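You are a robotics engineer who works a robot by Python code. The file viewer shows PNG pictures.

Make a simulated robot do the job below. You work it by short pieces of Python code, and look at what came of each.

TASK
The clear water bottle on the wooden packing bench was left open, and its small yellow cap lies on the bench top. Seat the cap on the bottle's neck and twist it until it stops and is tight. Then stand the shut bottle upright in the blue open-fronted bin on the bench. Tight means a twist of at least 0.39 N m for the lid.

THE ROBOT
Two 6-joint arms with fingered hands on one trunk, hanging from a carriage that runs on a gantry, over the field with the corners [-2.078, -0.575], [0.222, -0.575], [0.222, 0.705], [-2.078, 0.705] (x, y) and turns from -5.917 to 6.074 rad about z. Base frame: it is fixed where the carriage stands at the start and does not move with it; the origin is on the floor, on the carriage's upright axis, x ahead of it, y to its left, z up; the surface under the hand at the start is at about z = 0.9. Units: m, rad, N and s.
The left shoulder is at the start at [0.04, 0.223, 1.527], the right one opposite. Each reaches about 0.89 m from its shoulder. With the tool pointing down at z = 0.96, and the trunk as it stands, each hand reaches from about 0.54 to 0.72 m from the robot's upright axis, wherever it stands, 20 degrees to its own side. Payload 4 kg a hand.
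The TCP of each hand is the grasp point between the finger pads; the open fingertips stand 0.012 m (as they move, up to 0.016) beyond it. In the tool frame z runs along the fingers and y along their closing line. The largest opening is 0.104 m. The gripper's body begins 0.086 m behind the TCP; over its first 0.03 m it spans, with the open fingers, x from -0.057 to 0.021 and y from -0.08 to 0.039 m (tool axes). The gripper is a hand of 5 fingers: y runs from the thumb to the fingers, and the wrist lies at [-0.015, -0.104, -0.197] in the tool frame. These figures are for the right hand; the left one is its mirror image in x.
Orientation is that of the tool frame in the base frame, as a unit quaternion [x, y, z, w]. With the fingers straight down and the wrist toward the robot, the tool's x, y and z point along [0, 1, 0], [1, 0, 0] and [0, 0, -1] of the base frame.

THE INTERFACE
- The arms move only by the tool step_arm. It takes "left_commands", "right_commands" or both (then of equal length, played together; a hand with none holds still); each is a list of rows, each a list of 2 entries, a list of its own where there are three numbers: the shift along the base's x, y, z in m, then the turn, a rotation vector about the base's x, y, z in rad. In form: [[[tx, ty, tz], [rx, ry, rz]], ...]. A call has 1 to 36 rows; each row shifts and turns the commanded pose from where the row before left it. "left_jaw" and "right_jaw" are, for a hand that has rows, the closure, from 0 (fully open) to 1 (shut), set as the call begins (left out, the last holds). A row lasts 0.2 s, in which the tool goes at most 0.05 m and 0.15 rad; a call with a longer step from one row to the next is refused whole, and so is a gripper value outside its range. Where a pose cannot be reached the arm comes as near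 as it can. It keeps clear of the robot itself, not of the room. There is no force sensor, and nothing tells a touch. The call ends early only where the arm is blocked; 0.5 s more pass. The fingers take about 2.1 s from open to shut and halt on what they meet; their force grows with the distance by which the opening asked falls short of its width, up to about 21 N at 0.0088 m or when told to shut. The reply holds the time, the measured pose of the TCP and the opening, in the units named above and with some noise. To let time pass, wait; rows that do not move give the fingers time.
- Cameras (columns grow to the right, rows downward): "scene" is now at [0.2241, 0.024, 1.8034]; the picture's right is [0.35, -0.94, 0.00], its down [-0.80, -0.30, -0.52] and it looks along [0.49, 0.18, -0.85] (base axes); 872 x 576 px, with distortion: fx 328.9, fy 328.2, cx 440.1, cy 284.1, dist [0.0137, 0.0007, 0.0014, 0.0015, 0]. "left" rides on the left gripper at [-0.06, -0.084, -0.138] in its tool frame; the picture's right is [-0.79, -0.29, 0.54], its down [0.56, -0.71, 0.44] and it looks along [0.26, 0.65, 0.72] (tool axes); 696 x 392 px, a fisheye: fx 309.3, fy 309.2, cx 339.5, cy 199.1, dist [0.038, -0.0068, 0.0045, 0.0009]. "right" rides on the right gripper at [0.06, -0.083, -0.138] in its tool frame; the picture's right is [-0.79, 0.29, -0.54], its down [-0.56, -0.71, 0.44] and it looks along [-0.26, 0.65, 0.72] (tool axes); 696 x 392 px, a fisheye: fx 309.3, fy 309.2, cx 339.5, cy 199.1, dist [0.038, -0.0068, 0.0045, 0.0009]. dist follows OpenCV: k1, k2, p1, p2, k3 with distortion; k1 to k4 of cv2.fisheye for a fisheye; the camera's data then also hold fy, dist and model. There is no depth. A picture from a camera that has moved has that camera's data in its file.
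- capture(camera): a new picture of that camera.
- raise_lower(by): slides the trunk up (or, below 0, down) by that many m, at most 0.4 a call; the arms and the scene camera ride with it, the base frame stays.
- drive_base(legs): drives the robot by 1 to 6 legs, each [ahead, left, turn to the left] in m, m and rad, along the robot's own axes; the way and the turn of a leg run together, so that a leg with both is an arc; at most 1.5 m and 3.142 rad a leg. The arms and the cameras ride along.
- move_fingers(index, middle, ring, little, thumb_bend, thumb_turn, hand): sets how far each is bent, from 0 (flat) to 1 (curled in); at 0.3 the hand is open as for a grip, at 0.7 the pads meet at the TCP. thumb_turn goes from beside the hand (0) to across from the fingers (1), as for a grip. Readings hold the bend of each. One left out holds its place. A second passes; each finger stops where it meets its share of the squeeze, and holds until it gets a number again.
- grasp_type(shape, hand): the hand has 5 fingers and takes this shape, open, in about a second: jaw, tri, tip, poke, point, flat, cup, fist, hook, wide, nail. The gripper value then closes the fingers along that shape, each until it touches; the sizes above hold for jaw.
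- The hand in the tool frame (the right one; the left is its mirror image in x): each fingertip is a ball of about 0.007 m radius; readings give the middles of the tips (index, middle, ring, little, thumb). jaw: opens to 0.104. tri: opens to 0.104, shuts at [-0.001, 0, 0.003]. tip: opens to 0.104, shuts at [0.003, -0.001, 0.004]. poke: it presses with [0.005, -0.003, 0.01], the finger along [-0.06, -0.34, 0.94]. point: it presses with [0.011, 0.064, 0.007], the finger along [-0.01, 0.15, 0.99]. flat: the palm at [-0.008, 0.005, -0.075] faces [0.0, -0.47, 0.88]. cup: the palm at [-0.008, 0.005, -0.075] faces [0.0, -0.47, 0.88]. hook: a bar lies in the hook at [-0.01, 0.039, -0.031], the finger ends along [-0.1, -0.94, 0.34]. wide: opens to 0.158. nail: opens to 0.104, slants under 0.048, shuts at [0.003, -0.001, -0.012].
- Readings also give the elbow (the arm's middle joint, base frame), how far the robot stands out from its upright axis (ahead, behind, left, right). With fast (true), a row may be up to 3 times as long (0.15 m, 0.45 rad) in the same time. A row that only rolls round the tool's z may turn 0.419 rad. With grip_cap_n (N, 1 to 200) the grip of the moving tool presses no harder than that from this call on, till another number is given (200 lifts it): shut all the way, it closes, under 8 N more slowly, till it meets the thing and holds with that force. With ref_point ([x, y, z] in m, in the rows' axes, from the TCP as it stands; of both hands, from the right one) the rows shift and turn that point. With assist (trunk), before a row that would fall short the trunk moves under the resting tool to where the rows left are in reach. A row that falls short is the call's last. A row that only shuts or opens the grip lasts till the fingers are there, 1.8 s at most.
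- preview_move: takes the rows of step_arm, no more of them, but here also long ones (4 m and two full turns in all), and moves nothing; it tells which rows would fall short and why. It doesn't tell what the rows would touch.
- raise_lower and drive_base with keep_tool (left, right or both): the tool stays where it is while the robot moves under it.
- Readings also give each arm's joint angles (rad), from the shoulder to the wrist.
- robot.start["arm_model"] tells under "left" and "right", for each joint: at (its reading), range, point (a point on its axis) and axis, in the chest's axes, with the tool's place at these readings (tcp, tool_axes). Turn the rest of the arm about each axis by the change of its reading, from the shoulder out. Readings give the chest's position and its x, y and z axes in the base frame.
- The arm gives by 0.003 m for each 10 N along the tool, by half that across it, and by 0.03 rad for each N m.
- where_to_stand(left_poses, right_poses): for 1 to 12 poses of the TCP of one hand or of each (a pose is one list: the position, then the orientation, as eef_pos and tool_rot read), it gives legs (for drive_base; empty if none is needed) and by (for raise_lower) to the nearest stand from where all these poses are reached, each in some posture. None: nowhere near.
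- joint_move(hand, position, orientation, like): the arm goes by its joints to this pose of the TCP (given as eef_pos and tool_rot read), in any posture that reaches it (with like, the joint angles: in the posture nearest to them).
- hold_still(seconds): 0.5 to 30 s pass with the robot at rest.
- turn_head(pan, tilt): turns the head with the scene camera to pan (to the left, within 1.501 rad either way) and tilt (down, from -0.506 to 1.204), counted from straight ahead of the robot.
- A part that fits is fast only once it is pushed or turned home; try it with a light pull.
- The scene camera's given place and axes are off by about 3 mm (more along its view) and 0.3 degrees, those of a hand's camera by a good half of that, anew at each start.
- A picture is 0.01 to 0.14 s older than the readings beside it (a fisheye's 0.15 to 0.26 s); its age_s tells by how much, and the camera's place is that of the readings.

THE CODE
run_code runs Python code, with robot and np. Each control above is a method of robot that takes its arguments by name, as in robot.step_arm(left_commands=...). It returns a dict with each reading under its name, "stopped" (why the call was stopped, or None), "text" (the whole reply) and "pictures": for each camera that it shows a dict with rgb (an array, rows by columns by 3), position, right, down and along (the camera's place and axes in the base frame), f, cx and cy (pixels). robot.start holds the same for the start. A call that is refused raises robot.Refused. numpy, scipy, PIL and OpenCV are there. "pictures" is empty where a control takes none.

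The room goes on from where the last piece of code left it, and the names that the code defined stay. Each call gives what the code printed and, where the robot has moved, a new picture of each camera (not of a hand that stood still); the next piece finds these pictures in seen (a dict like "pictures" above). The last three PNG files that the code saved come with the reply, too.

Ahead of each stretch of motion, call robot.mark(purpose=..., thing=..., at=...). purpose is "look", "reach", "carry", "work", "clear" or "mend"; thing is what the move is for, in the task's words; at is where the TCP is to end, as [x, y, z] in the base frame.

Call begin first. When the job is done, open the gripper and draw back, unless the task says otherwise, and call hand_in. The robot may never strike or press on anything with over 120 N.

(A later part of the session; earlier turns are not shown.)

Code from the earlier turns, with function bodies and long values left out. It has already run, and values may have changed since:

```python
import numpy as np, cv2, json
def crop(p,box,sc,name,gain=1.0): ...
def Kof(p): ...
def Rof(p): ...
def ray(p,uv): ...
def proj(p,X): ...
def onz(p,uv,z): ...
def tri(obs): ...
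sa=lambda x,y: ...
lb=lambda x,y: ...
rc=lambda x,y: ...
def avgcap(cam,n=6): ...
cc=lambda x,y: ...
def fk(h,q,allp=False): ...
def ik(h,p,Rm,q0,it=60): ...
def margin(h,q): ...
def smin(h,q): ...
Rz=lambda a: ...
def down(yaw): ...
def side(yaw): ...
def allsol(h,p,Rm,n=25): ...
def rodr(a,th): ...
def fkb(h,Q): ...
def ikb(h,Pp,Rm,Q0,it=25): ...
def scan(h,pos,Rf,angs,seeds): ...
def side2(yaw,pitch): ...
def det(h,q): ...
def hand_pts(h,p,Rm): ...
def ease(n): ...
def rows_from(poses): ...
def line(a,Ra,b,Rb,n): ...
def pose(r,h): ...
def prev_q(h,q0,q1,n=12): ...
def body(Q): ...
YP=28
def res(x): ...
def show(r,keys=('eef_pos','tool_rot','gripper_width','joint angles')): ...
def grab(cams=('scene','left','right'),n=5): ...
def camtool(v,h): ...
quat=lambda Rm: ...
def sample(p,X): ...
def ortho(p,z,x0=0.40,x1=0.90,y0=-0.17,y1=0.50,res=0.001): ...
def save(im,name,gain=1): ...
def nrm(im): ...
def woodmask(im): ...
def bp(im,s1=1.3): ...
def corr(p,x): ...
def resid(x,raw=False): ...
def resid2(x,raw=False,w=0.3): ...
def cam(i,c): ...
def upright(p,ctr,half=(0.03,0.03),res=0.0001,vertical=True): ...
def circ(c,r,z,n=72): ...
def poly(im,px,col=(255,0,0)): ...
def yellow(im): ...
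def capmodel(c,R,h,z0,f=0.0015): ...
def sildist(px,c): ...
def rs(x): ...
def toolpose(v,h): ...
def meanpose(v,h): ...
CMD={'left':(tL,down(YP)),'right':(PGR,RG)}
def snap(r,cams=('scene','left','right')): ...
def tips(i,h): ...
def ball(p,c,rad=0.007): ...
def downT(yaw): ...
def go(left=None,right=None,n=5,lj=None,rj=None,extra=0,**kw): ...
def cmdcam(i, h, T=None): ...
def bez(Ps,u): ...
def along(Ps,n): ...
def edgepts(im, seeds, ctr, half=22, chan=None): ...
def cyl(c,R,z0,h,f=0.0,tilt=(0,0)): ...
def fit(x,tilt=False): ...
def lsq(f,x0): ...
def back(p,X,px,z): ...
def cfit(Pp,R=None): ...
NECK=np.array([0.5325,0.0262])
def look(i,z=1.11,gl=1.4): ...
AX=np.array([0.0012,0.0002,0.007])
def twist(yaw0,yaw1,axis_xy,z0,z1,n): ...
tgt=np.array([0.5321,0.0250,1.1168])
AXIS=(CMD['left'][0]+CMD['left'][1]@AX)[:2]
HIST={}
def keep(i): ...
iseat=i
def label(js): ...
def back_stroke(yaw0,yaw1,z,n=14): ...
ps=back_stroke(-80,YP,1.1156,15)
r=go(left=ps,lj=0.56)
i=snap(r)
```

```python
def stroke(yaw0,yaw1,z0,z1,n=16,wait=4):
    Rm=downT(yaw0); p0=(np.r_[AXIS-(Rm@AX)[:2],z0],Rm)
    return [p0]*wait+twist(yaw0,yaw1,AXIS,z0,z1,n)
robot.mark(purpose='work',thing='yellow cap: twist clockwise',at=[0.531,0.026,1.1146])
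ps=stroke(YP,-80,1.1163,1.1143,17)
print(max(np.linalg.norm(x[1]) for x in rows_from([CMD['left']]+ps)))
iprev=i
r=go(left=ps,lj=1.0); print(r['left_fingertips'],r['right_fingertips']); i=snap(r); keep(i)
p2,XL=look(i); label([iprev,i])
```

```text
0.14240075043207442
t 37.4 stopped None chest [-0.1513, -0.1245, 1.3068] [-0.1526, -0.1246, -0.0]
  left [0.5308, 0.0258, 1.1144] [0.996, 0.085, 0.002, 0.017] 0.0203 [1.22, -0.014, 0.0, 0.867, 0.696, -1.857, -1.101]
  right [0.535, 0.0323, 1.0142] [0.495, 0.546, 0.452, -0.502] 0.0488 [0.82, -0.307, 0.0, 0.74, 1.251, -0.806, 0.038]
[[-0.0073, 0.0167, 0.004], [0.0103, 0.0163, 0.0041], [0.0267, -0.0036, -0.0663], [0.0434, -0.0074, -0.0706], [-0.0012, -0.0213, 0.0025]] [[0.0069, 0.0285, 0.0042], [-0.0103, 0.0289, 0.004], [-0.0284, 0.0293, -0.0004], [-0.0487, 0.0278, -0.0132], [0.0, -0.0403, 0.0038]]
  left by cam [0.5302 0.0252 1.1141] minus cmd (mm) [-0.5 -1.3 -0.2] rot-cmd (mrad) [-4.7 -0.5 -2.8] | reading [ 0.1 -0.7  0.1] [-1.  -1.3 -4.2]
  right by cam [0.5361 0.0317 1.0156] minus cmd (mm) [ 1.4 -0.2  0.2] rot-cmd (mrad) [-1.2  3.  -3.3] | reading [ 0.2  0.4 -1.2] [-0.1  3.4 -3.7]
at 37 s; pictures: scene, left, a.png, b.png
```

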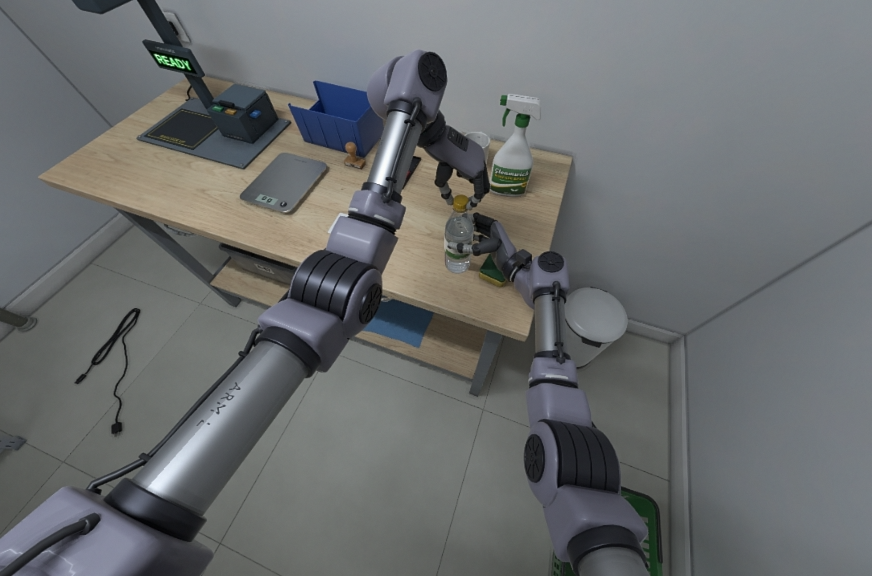

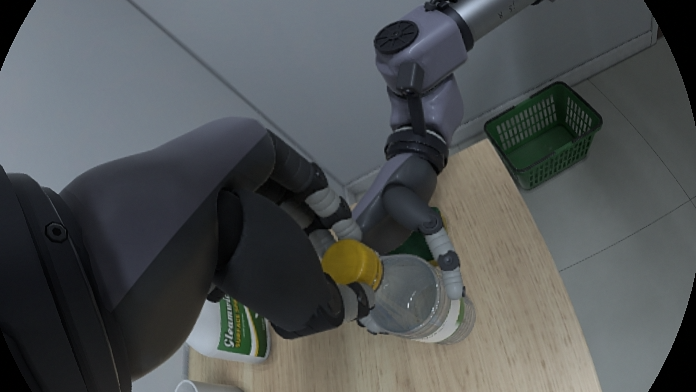

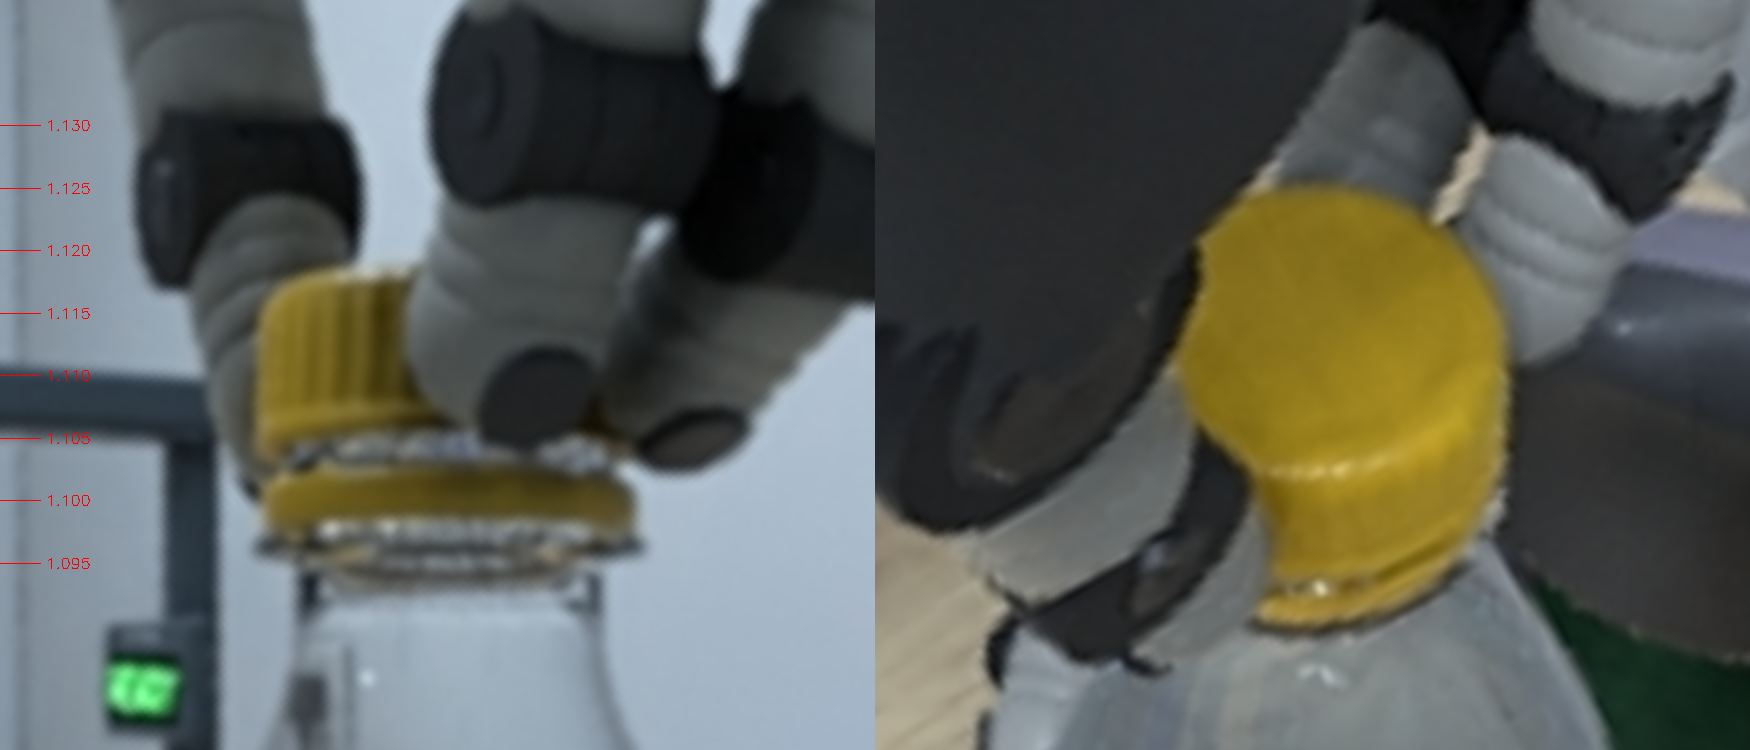

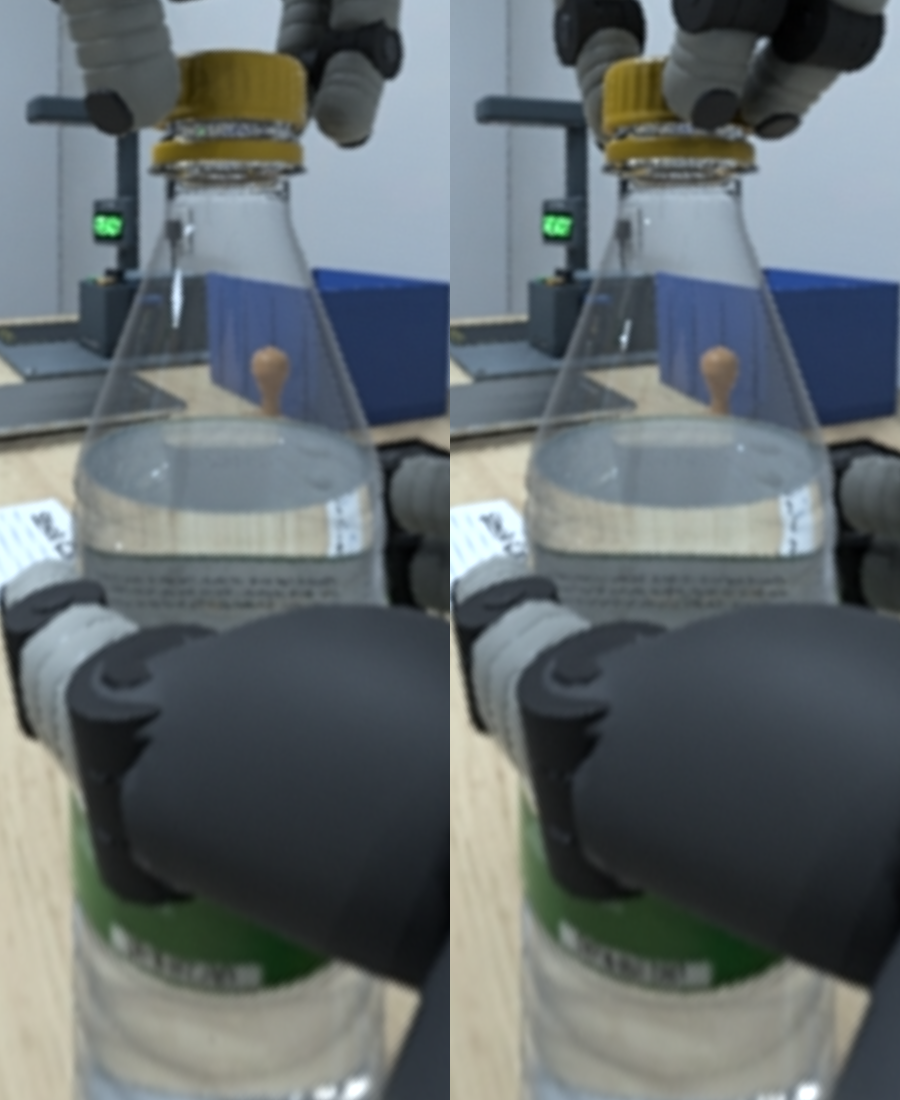

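```python
def cycle(zg,z1,yaw0=-80,yaw1=-80,n=17):
    global i,iopen
    robot.mark(purpose='work',thing='yellow cap: regrip and twist clockwise',at=[0.531,0.026,float(z1)])
    r=go(left=back_stroke(yaw0,YP,zg+0.0003,15),lj=0.56); iopen=snap(r); keep(iopen)
    if r['stopped']: return r
    r=go(left=stroke(YP,yaw1,zg,z1,n),lj=1.0); print(r['left_fingertips'],r['right_fingertips']); i=snap(r); keep(i)
    return r
def sideview(js,name='c.png'):
    outs=[]
    for j in js:
        p=cmdcam(j,'right',HIST[j]['right']); im,tp,X=upright(p,np.r_[NECK,1.108],(0.022,0.02),0.00008); outs.append(im*1.2)
    save(np.concatenate(outs,1),name)
OPEN=[iprev]; ENDS=[iseat+1,i]
r=cycle(1.1154,1.1134); OPEN.append(iopen); ENDS.append(i)
p2,XL=look(i); label([iopen,i]); sideview(OPEN)
```

```text
t 42.3 stopped None chest [-0.1515, -0.1246, 1.3067] [-0.1526, -0.1246, -0.0]
  left [0.533, 0.0249, 1.1151] [0.515, 0.857, 0.016, 0.007] 0.0464 [0.934, -0.368, 0.0, 1.218, -0.651, -1.592, 0.517]
  right [0.5362, 0.031, 1.0144] [0.494, 0.547, 0.453, -0.502] 0.0488 [0.82, -0.305, 0.0, 0.742, 1.251, -0.808, 0.038]
  left by cam [0.533  0.0244 1.1161] minus cmd (mm) [ 0.9 -0.6  0.4] rot-cmd (mrad) [ 4.4 -0.3  2.9] | reading [ 0.9 -0.1 -0.6] [ 4.7  0.7 -0. ]
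  right by cam [0.5357 0.0312 1.0156] minus cmd (mm) [ 0.9 -0.7  0.3] rot-cmd (mrad) [-0.8  2.4 -2.1] | reading [ 1.4 -0.9 -1. ] [ 1.1  0.5 -2.6]
t 47.8 stopped None chest [-0.1516, -0.1244, 1.3068] [-0.1526, -0.1246, -0.0]
  left [0.5341, 0.0248, 1.1143] [0.996, 0.088, 0.004, 0.021] 0.0097 [1.225, -0.012, 0.0, 0.855, 0.702, -1.845, -1.105]
  right [0.5322, 0.0348, 1.0155] [0.492, 0.547, 0.455, -0.501] 0.0462 [0.803, -0.314, 0.0, 0.766, 1.243, -0.805, 0.038]
[[-0.0071, 0.0182, 0.0052], [0.0099, -0.0002, -0.0016], [0.0266, -0.0036, -0.0662], [0.043, -0.0073, -0.0699], [0.0049, -0.0111, 0.0004]] [[0.0082, 0.0237, 0.0028], [-0.01, 0.0247, 0.0022], [-0.0287, 0.0264, 0.0002], [-0.0495, 0.029, -0.0124], [-0.0005, -0.0402, 0.002]]
  left by cam [0.5334 0.0259 1.1155] minus cmd (mm) [ 2.7 -0.6  2.1] rot-cmd (mrad) [-8.9 -6.   2.2] | reading [ 3.4 -1.7  0.9] [-8.6 -5.9  1.8]
  right by cam [0.5318 0.0348 1.0168] minus cmd (mm) [-3.   2.9  1.4] rot-cmd (mrad) [ 1.4 -5.7 -3.1] | reading [-2.6  2.9  0.1] [ 4.3 -4.4 -3.3]
at 48 s; pictures: scene, right, left, a.png, b.png, c.png
```

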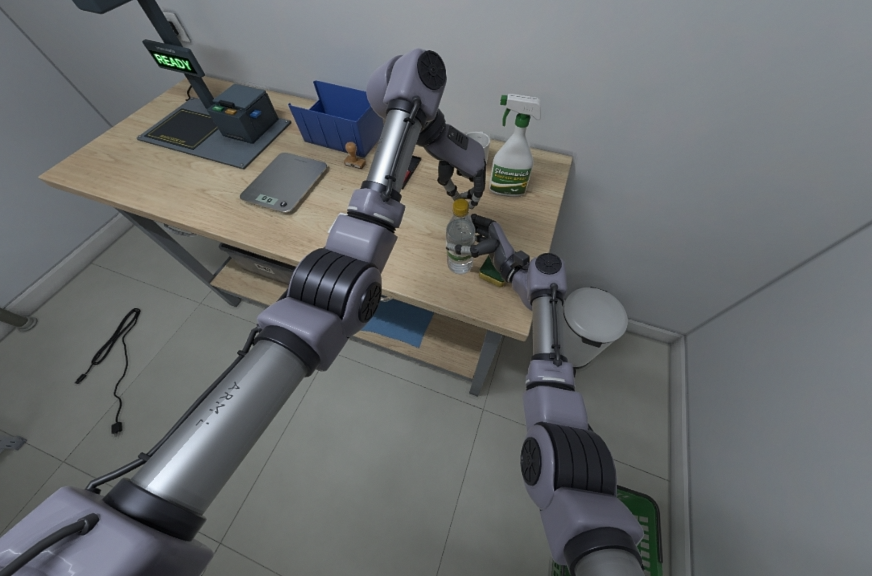

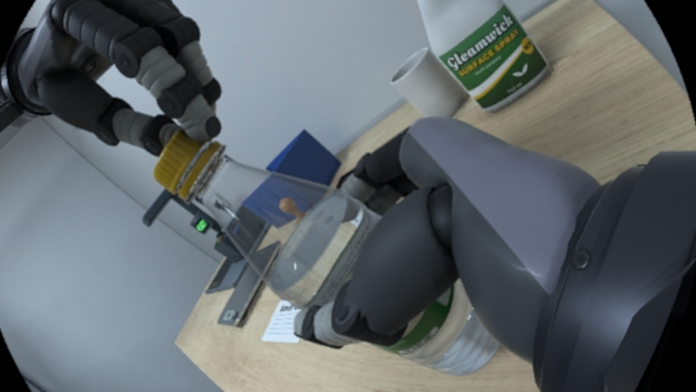

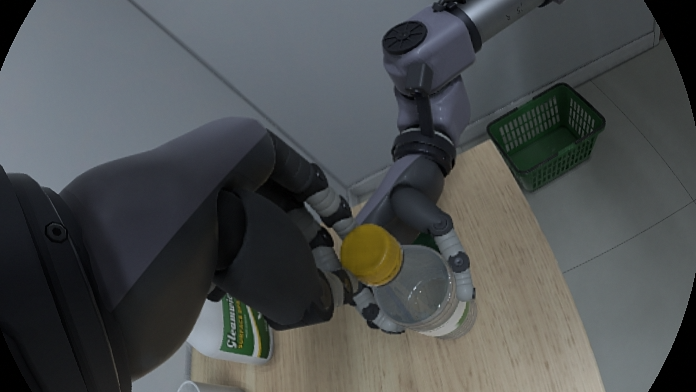

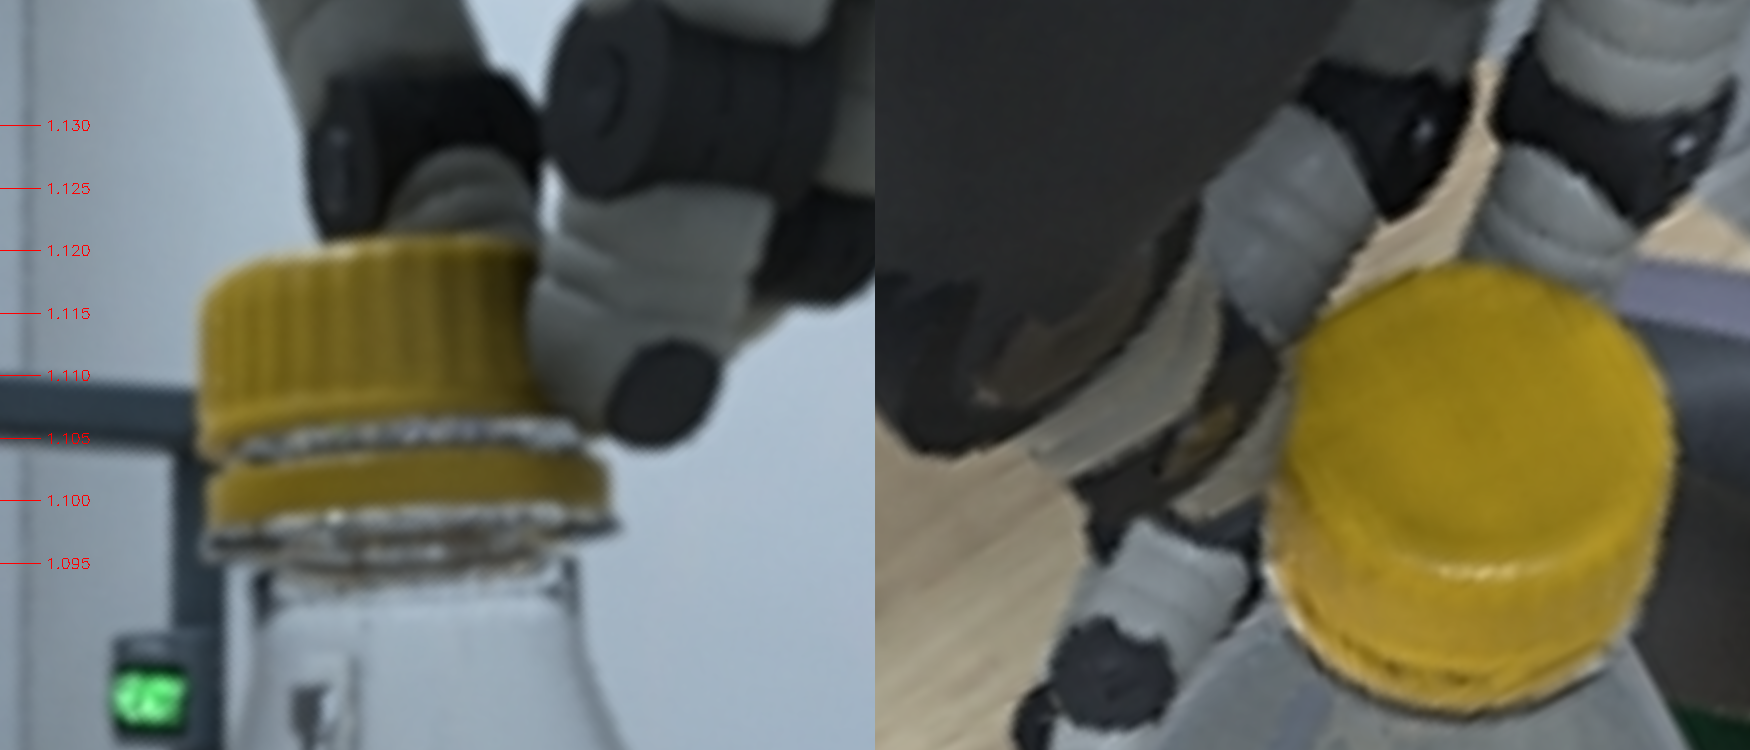

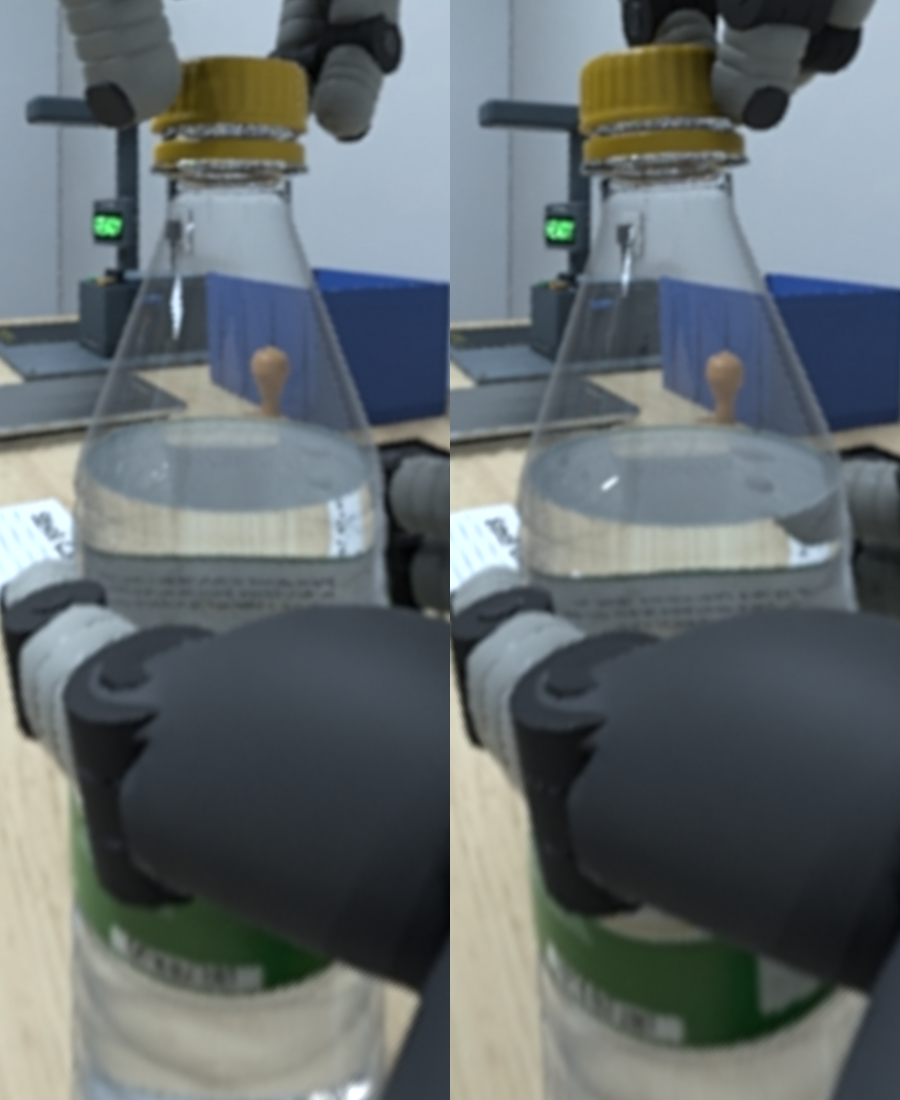

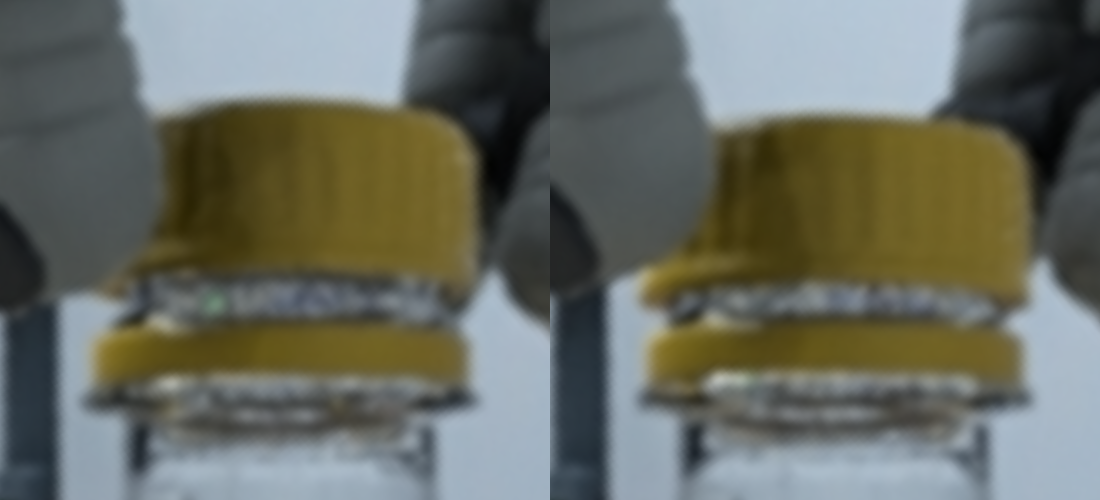

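```python
robot.mark(purpose='mend',thing='yellow cap: fingertips slid off, let go',at=[0.531,0.026,1.115])
islip=i
r=go(left=(CMD['left'][0]+[0,0,0.0015],CMD['left'][1]),n=2,extra=3,lj=0.48); print(r['left_fingertips'],r['right_fingertips']); i=snap(r); keep(i)
p2,XL=look(i); label([iopen,islip,i])
outs=[]
for j in (iopen,islip,i):
    p=cam(j,'scene'); im,tp,X=upright(p,np.r_[NECK,1.01],(0.06,0.13),0.00025); outs.append(im*1.3)
save(np.concatenate(outs,1),'c.png')
```

```text
t 51.3 stopped None chest [-0.1517, -0.1246, 1.3068] [-0.1526, -0.1246, -0.0]
  left [0.5318, 0.0262, 1.1145] [0.996, 0.088, 0.001, 0.017] 0.0558 [1.225, -0.012, 0.0, 0.857, 0.695, -1.852, -1.101]
  right [0.5345, 0.0306, 1.0145] [0.494, 0.546, 0.452, -0.503] 0.0452 [0.819, -0.307, 0.0, 0.744, 1.25, -0.808, 0.04]
[[-0.0094, 0.0334, 0.0043], [0.0105, 0.0349, 0.003], [0.0258, -0.0071, -0.0561], [0.0417, -0.0092, -0.0617], [-0.0001, -0.0354, 0.0031]] [[0.008, 0.0266, 0.0039], [-0.0102, 0.0271, 0.0023], [-0.028, 0.0286, -0.0001], [-0.0478, 0.0306, -0.0123], [0.0001, -0.0356, 0.0027]]
  left by cam [0.531  0.0274 1.1146] minus cmd (mm) [ 0.3  1.  -0.3] rot-cmd (mrad) [-0.5  1.8  2.7] | reading [ 1.1 -0.3 -0.4] [-1.2  0.8  1.7]
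  right by cam [0.5327 0.0299 1.0161] minus cmd (mm) [-2.1 -2.   0.7] rot-cmd (mrad) [-0.4  2.3  1. ] | reading [-0.3 -1.3 -0.9] [ 1.9  3.6 -1.7]
at 51 s; pictures: scene, right, left, a.png, b.png, c.png
```

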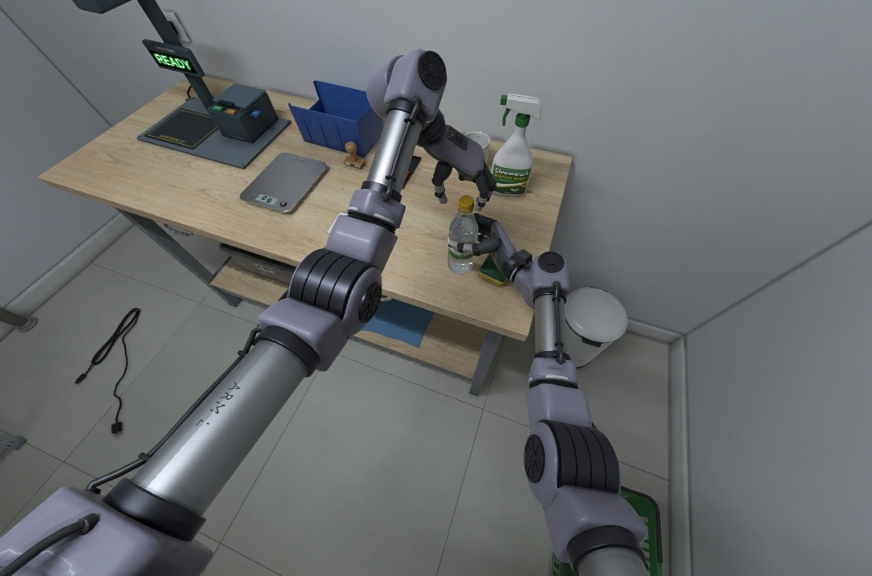

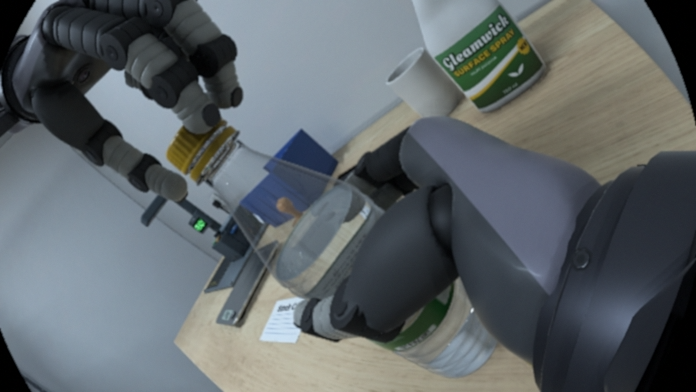

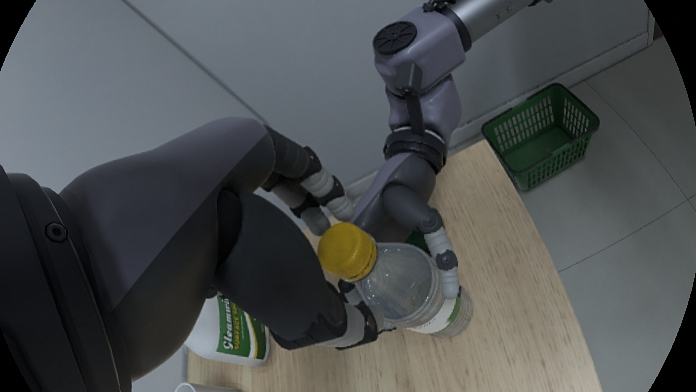

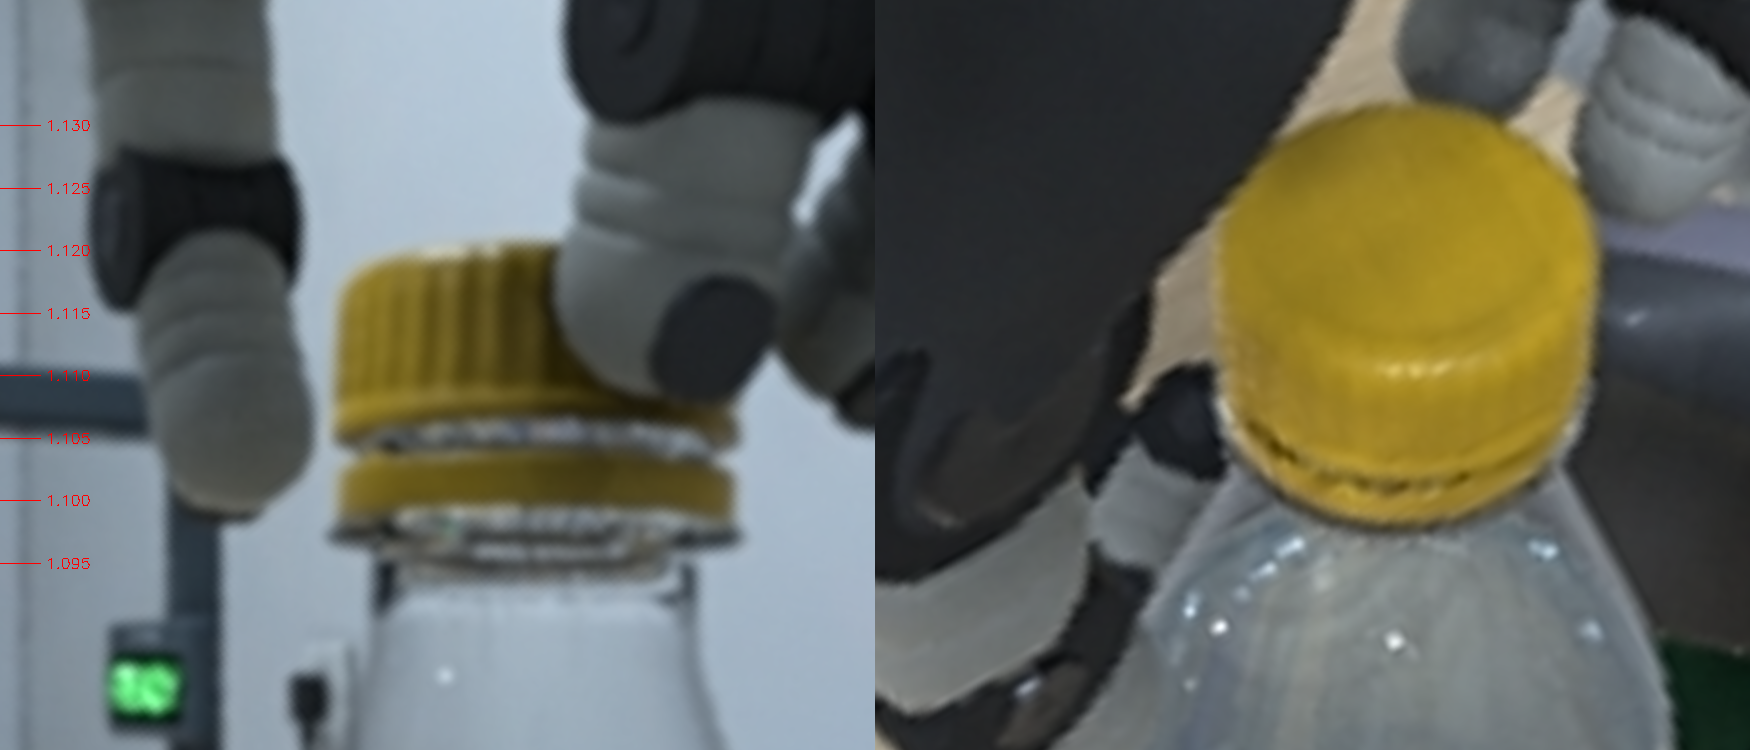

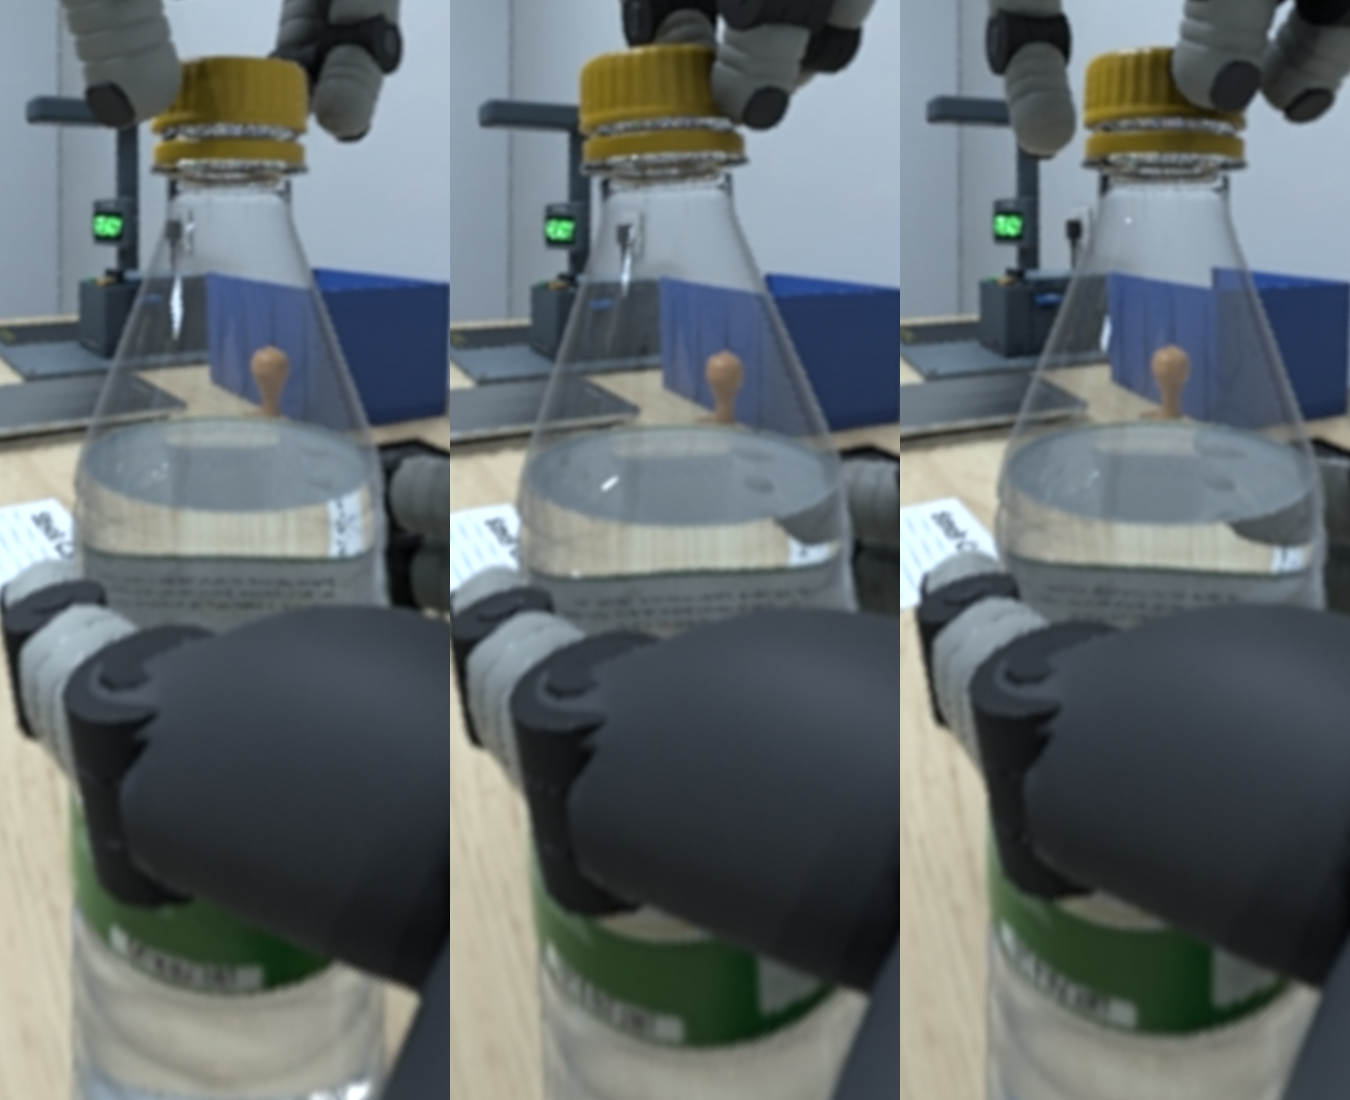

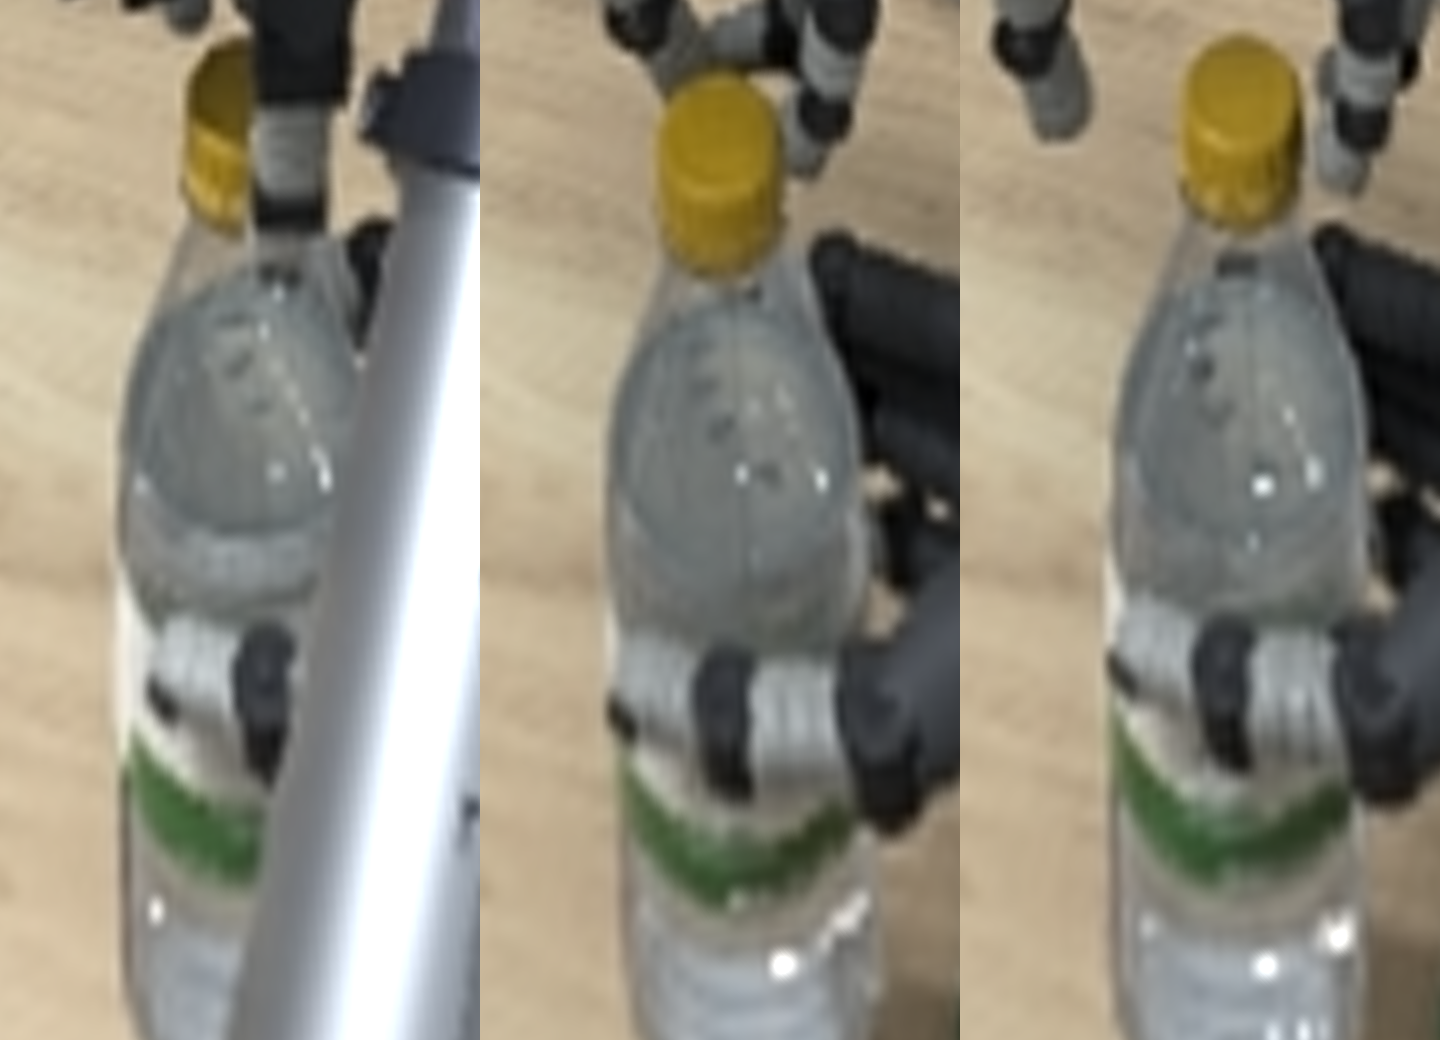

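```python
AXIS=np.array([0.5350,0.0166]); NECK=np.array([0.5356,0.0163]); AX=np.array([0.0020,0.0002,0.007])
Y0=5
robot.mark(purpose='work',thing='yellow cap: regrip to tighten',at=[0.535,0.015,1.1147])
ps=[]; n=13; a0=(CMD['left'][0]+CMD['left'][1]@AX)[:2]
for k,u in enumerate(ease(n)[1:]):
    Rm=downT(-80+(Y0+80)*u); a=a0+(AXIS-a0)*min(1,(k+1)/2)
    ps.append((np.r_[a-(Rm@AX)[:2],1.1149],Rm))
print(max(np.linalg.norm(x[1]) for x in rows_from([CMD['left']]+ps)))
t=robot.preview_move(left_commands=rows_from([CMD['left']]+ps))['text']; print(t)
if t.startswith('every'):
    r=go(left=ps); i=snap(r); keep(i); iopen=i; OPEN.append(i)
    p2,XL=look(i)
    p=cmdcam(i,'left'); im,tp,X=upright(p,np.r_[NECK,1.11],(0.045,0.04),0.0001,False); im=im*1.5
    for c in (CMD['left'][0]+np.array(r['left_fingertips'])@CMD['left'][1].T)[[0,1,4]]: poly(im,tp(ball(p,c)),(0,255,0))
    poly(im,tp(circ(AXIS,0.0156,1.1035))); poly(im,tp(circ(AXIS,0.0145,1.1155)),(0,0,255)); save(im,'b.png')
```

```text
0.14646872337544245
every row is in reach
left fingertips at the last pose, as now bent (base frame): [[0.571, 0.008, 1.111], [0.57, 0.027, 1.112], [0.525, 0.039, 1.17], [0.521, 0.055, 1.176], [0.501, 0.011, 1.11]]
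t 54.4 stopped None chest [-0.1515, -0.1246, 1.3068] [-0.1526, -0.1246, -0.0]
  left [0.5361, 0.0135, 1.1154] [0.676, 0.736, 0.012, 0.012] 0.0558 [0.915, -0.318, 0.0, 1.328, -0.36, -1.581, 0.145]
  right [0.5349, 0.0305, 1.0148] [0.495, 0.547, 0.451, -0.502] 0.0448 [0.819, -0.307, 0.0, 0.747, 1.244, -0.808, 0.045]
  left by cam [0.5354 0.0125 1.1147] minus cmd (mm) [ 0.7 -2.1 -0.2] rot-cmd (mrad) [-3.4  0.1 -1.4] | reading [ 1.4 -1.1  0.5] [-1.4 -1.1 -2.4]
  right by cam [0.5341 0.0306 1.0162] minus cmd (mm) [-0.7 -1.3  0.8] rot-cmd (mrad) [-3.4  4.2 -2.5] | reading [ 0.1 -1.4 -0.6] [-2.1  3.4 -1.7]
at 54 s; pictures: scene, left, a.png, b.png
```

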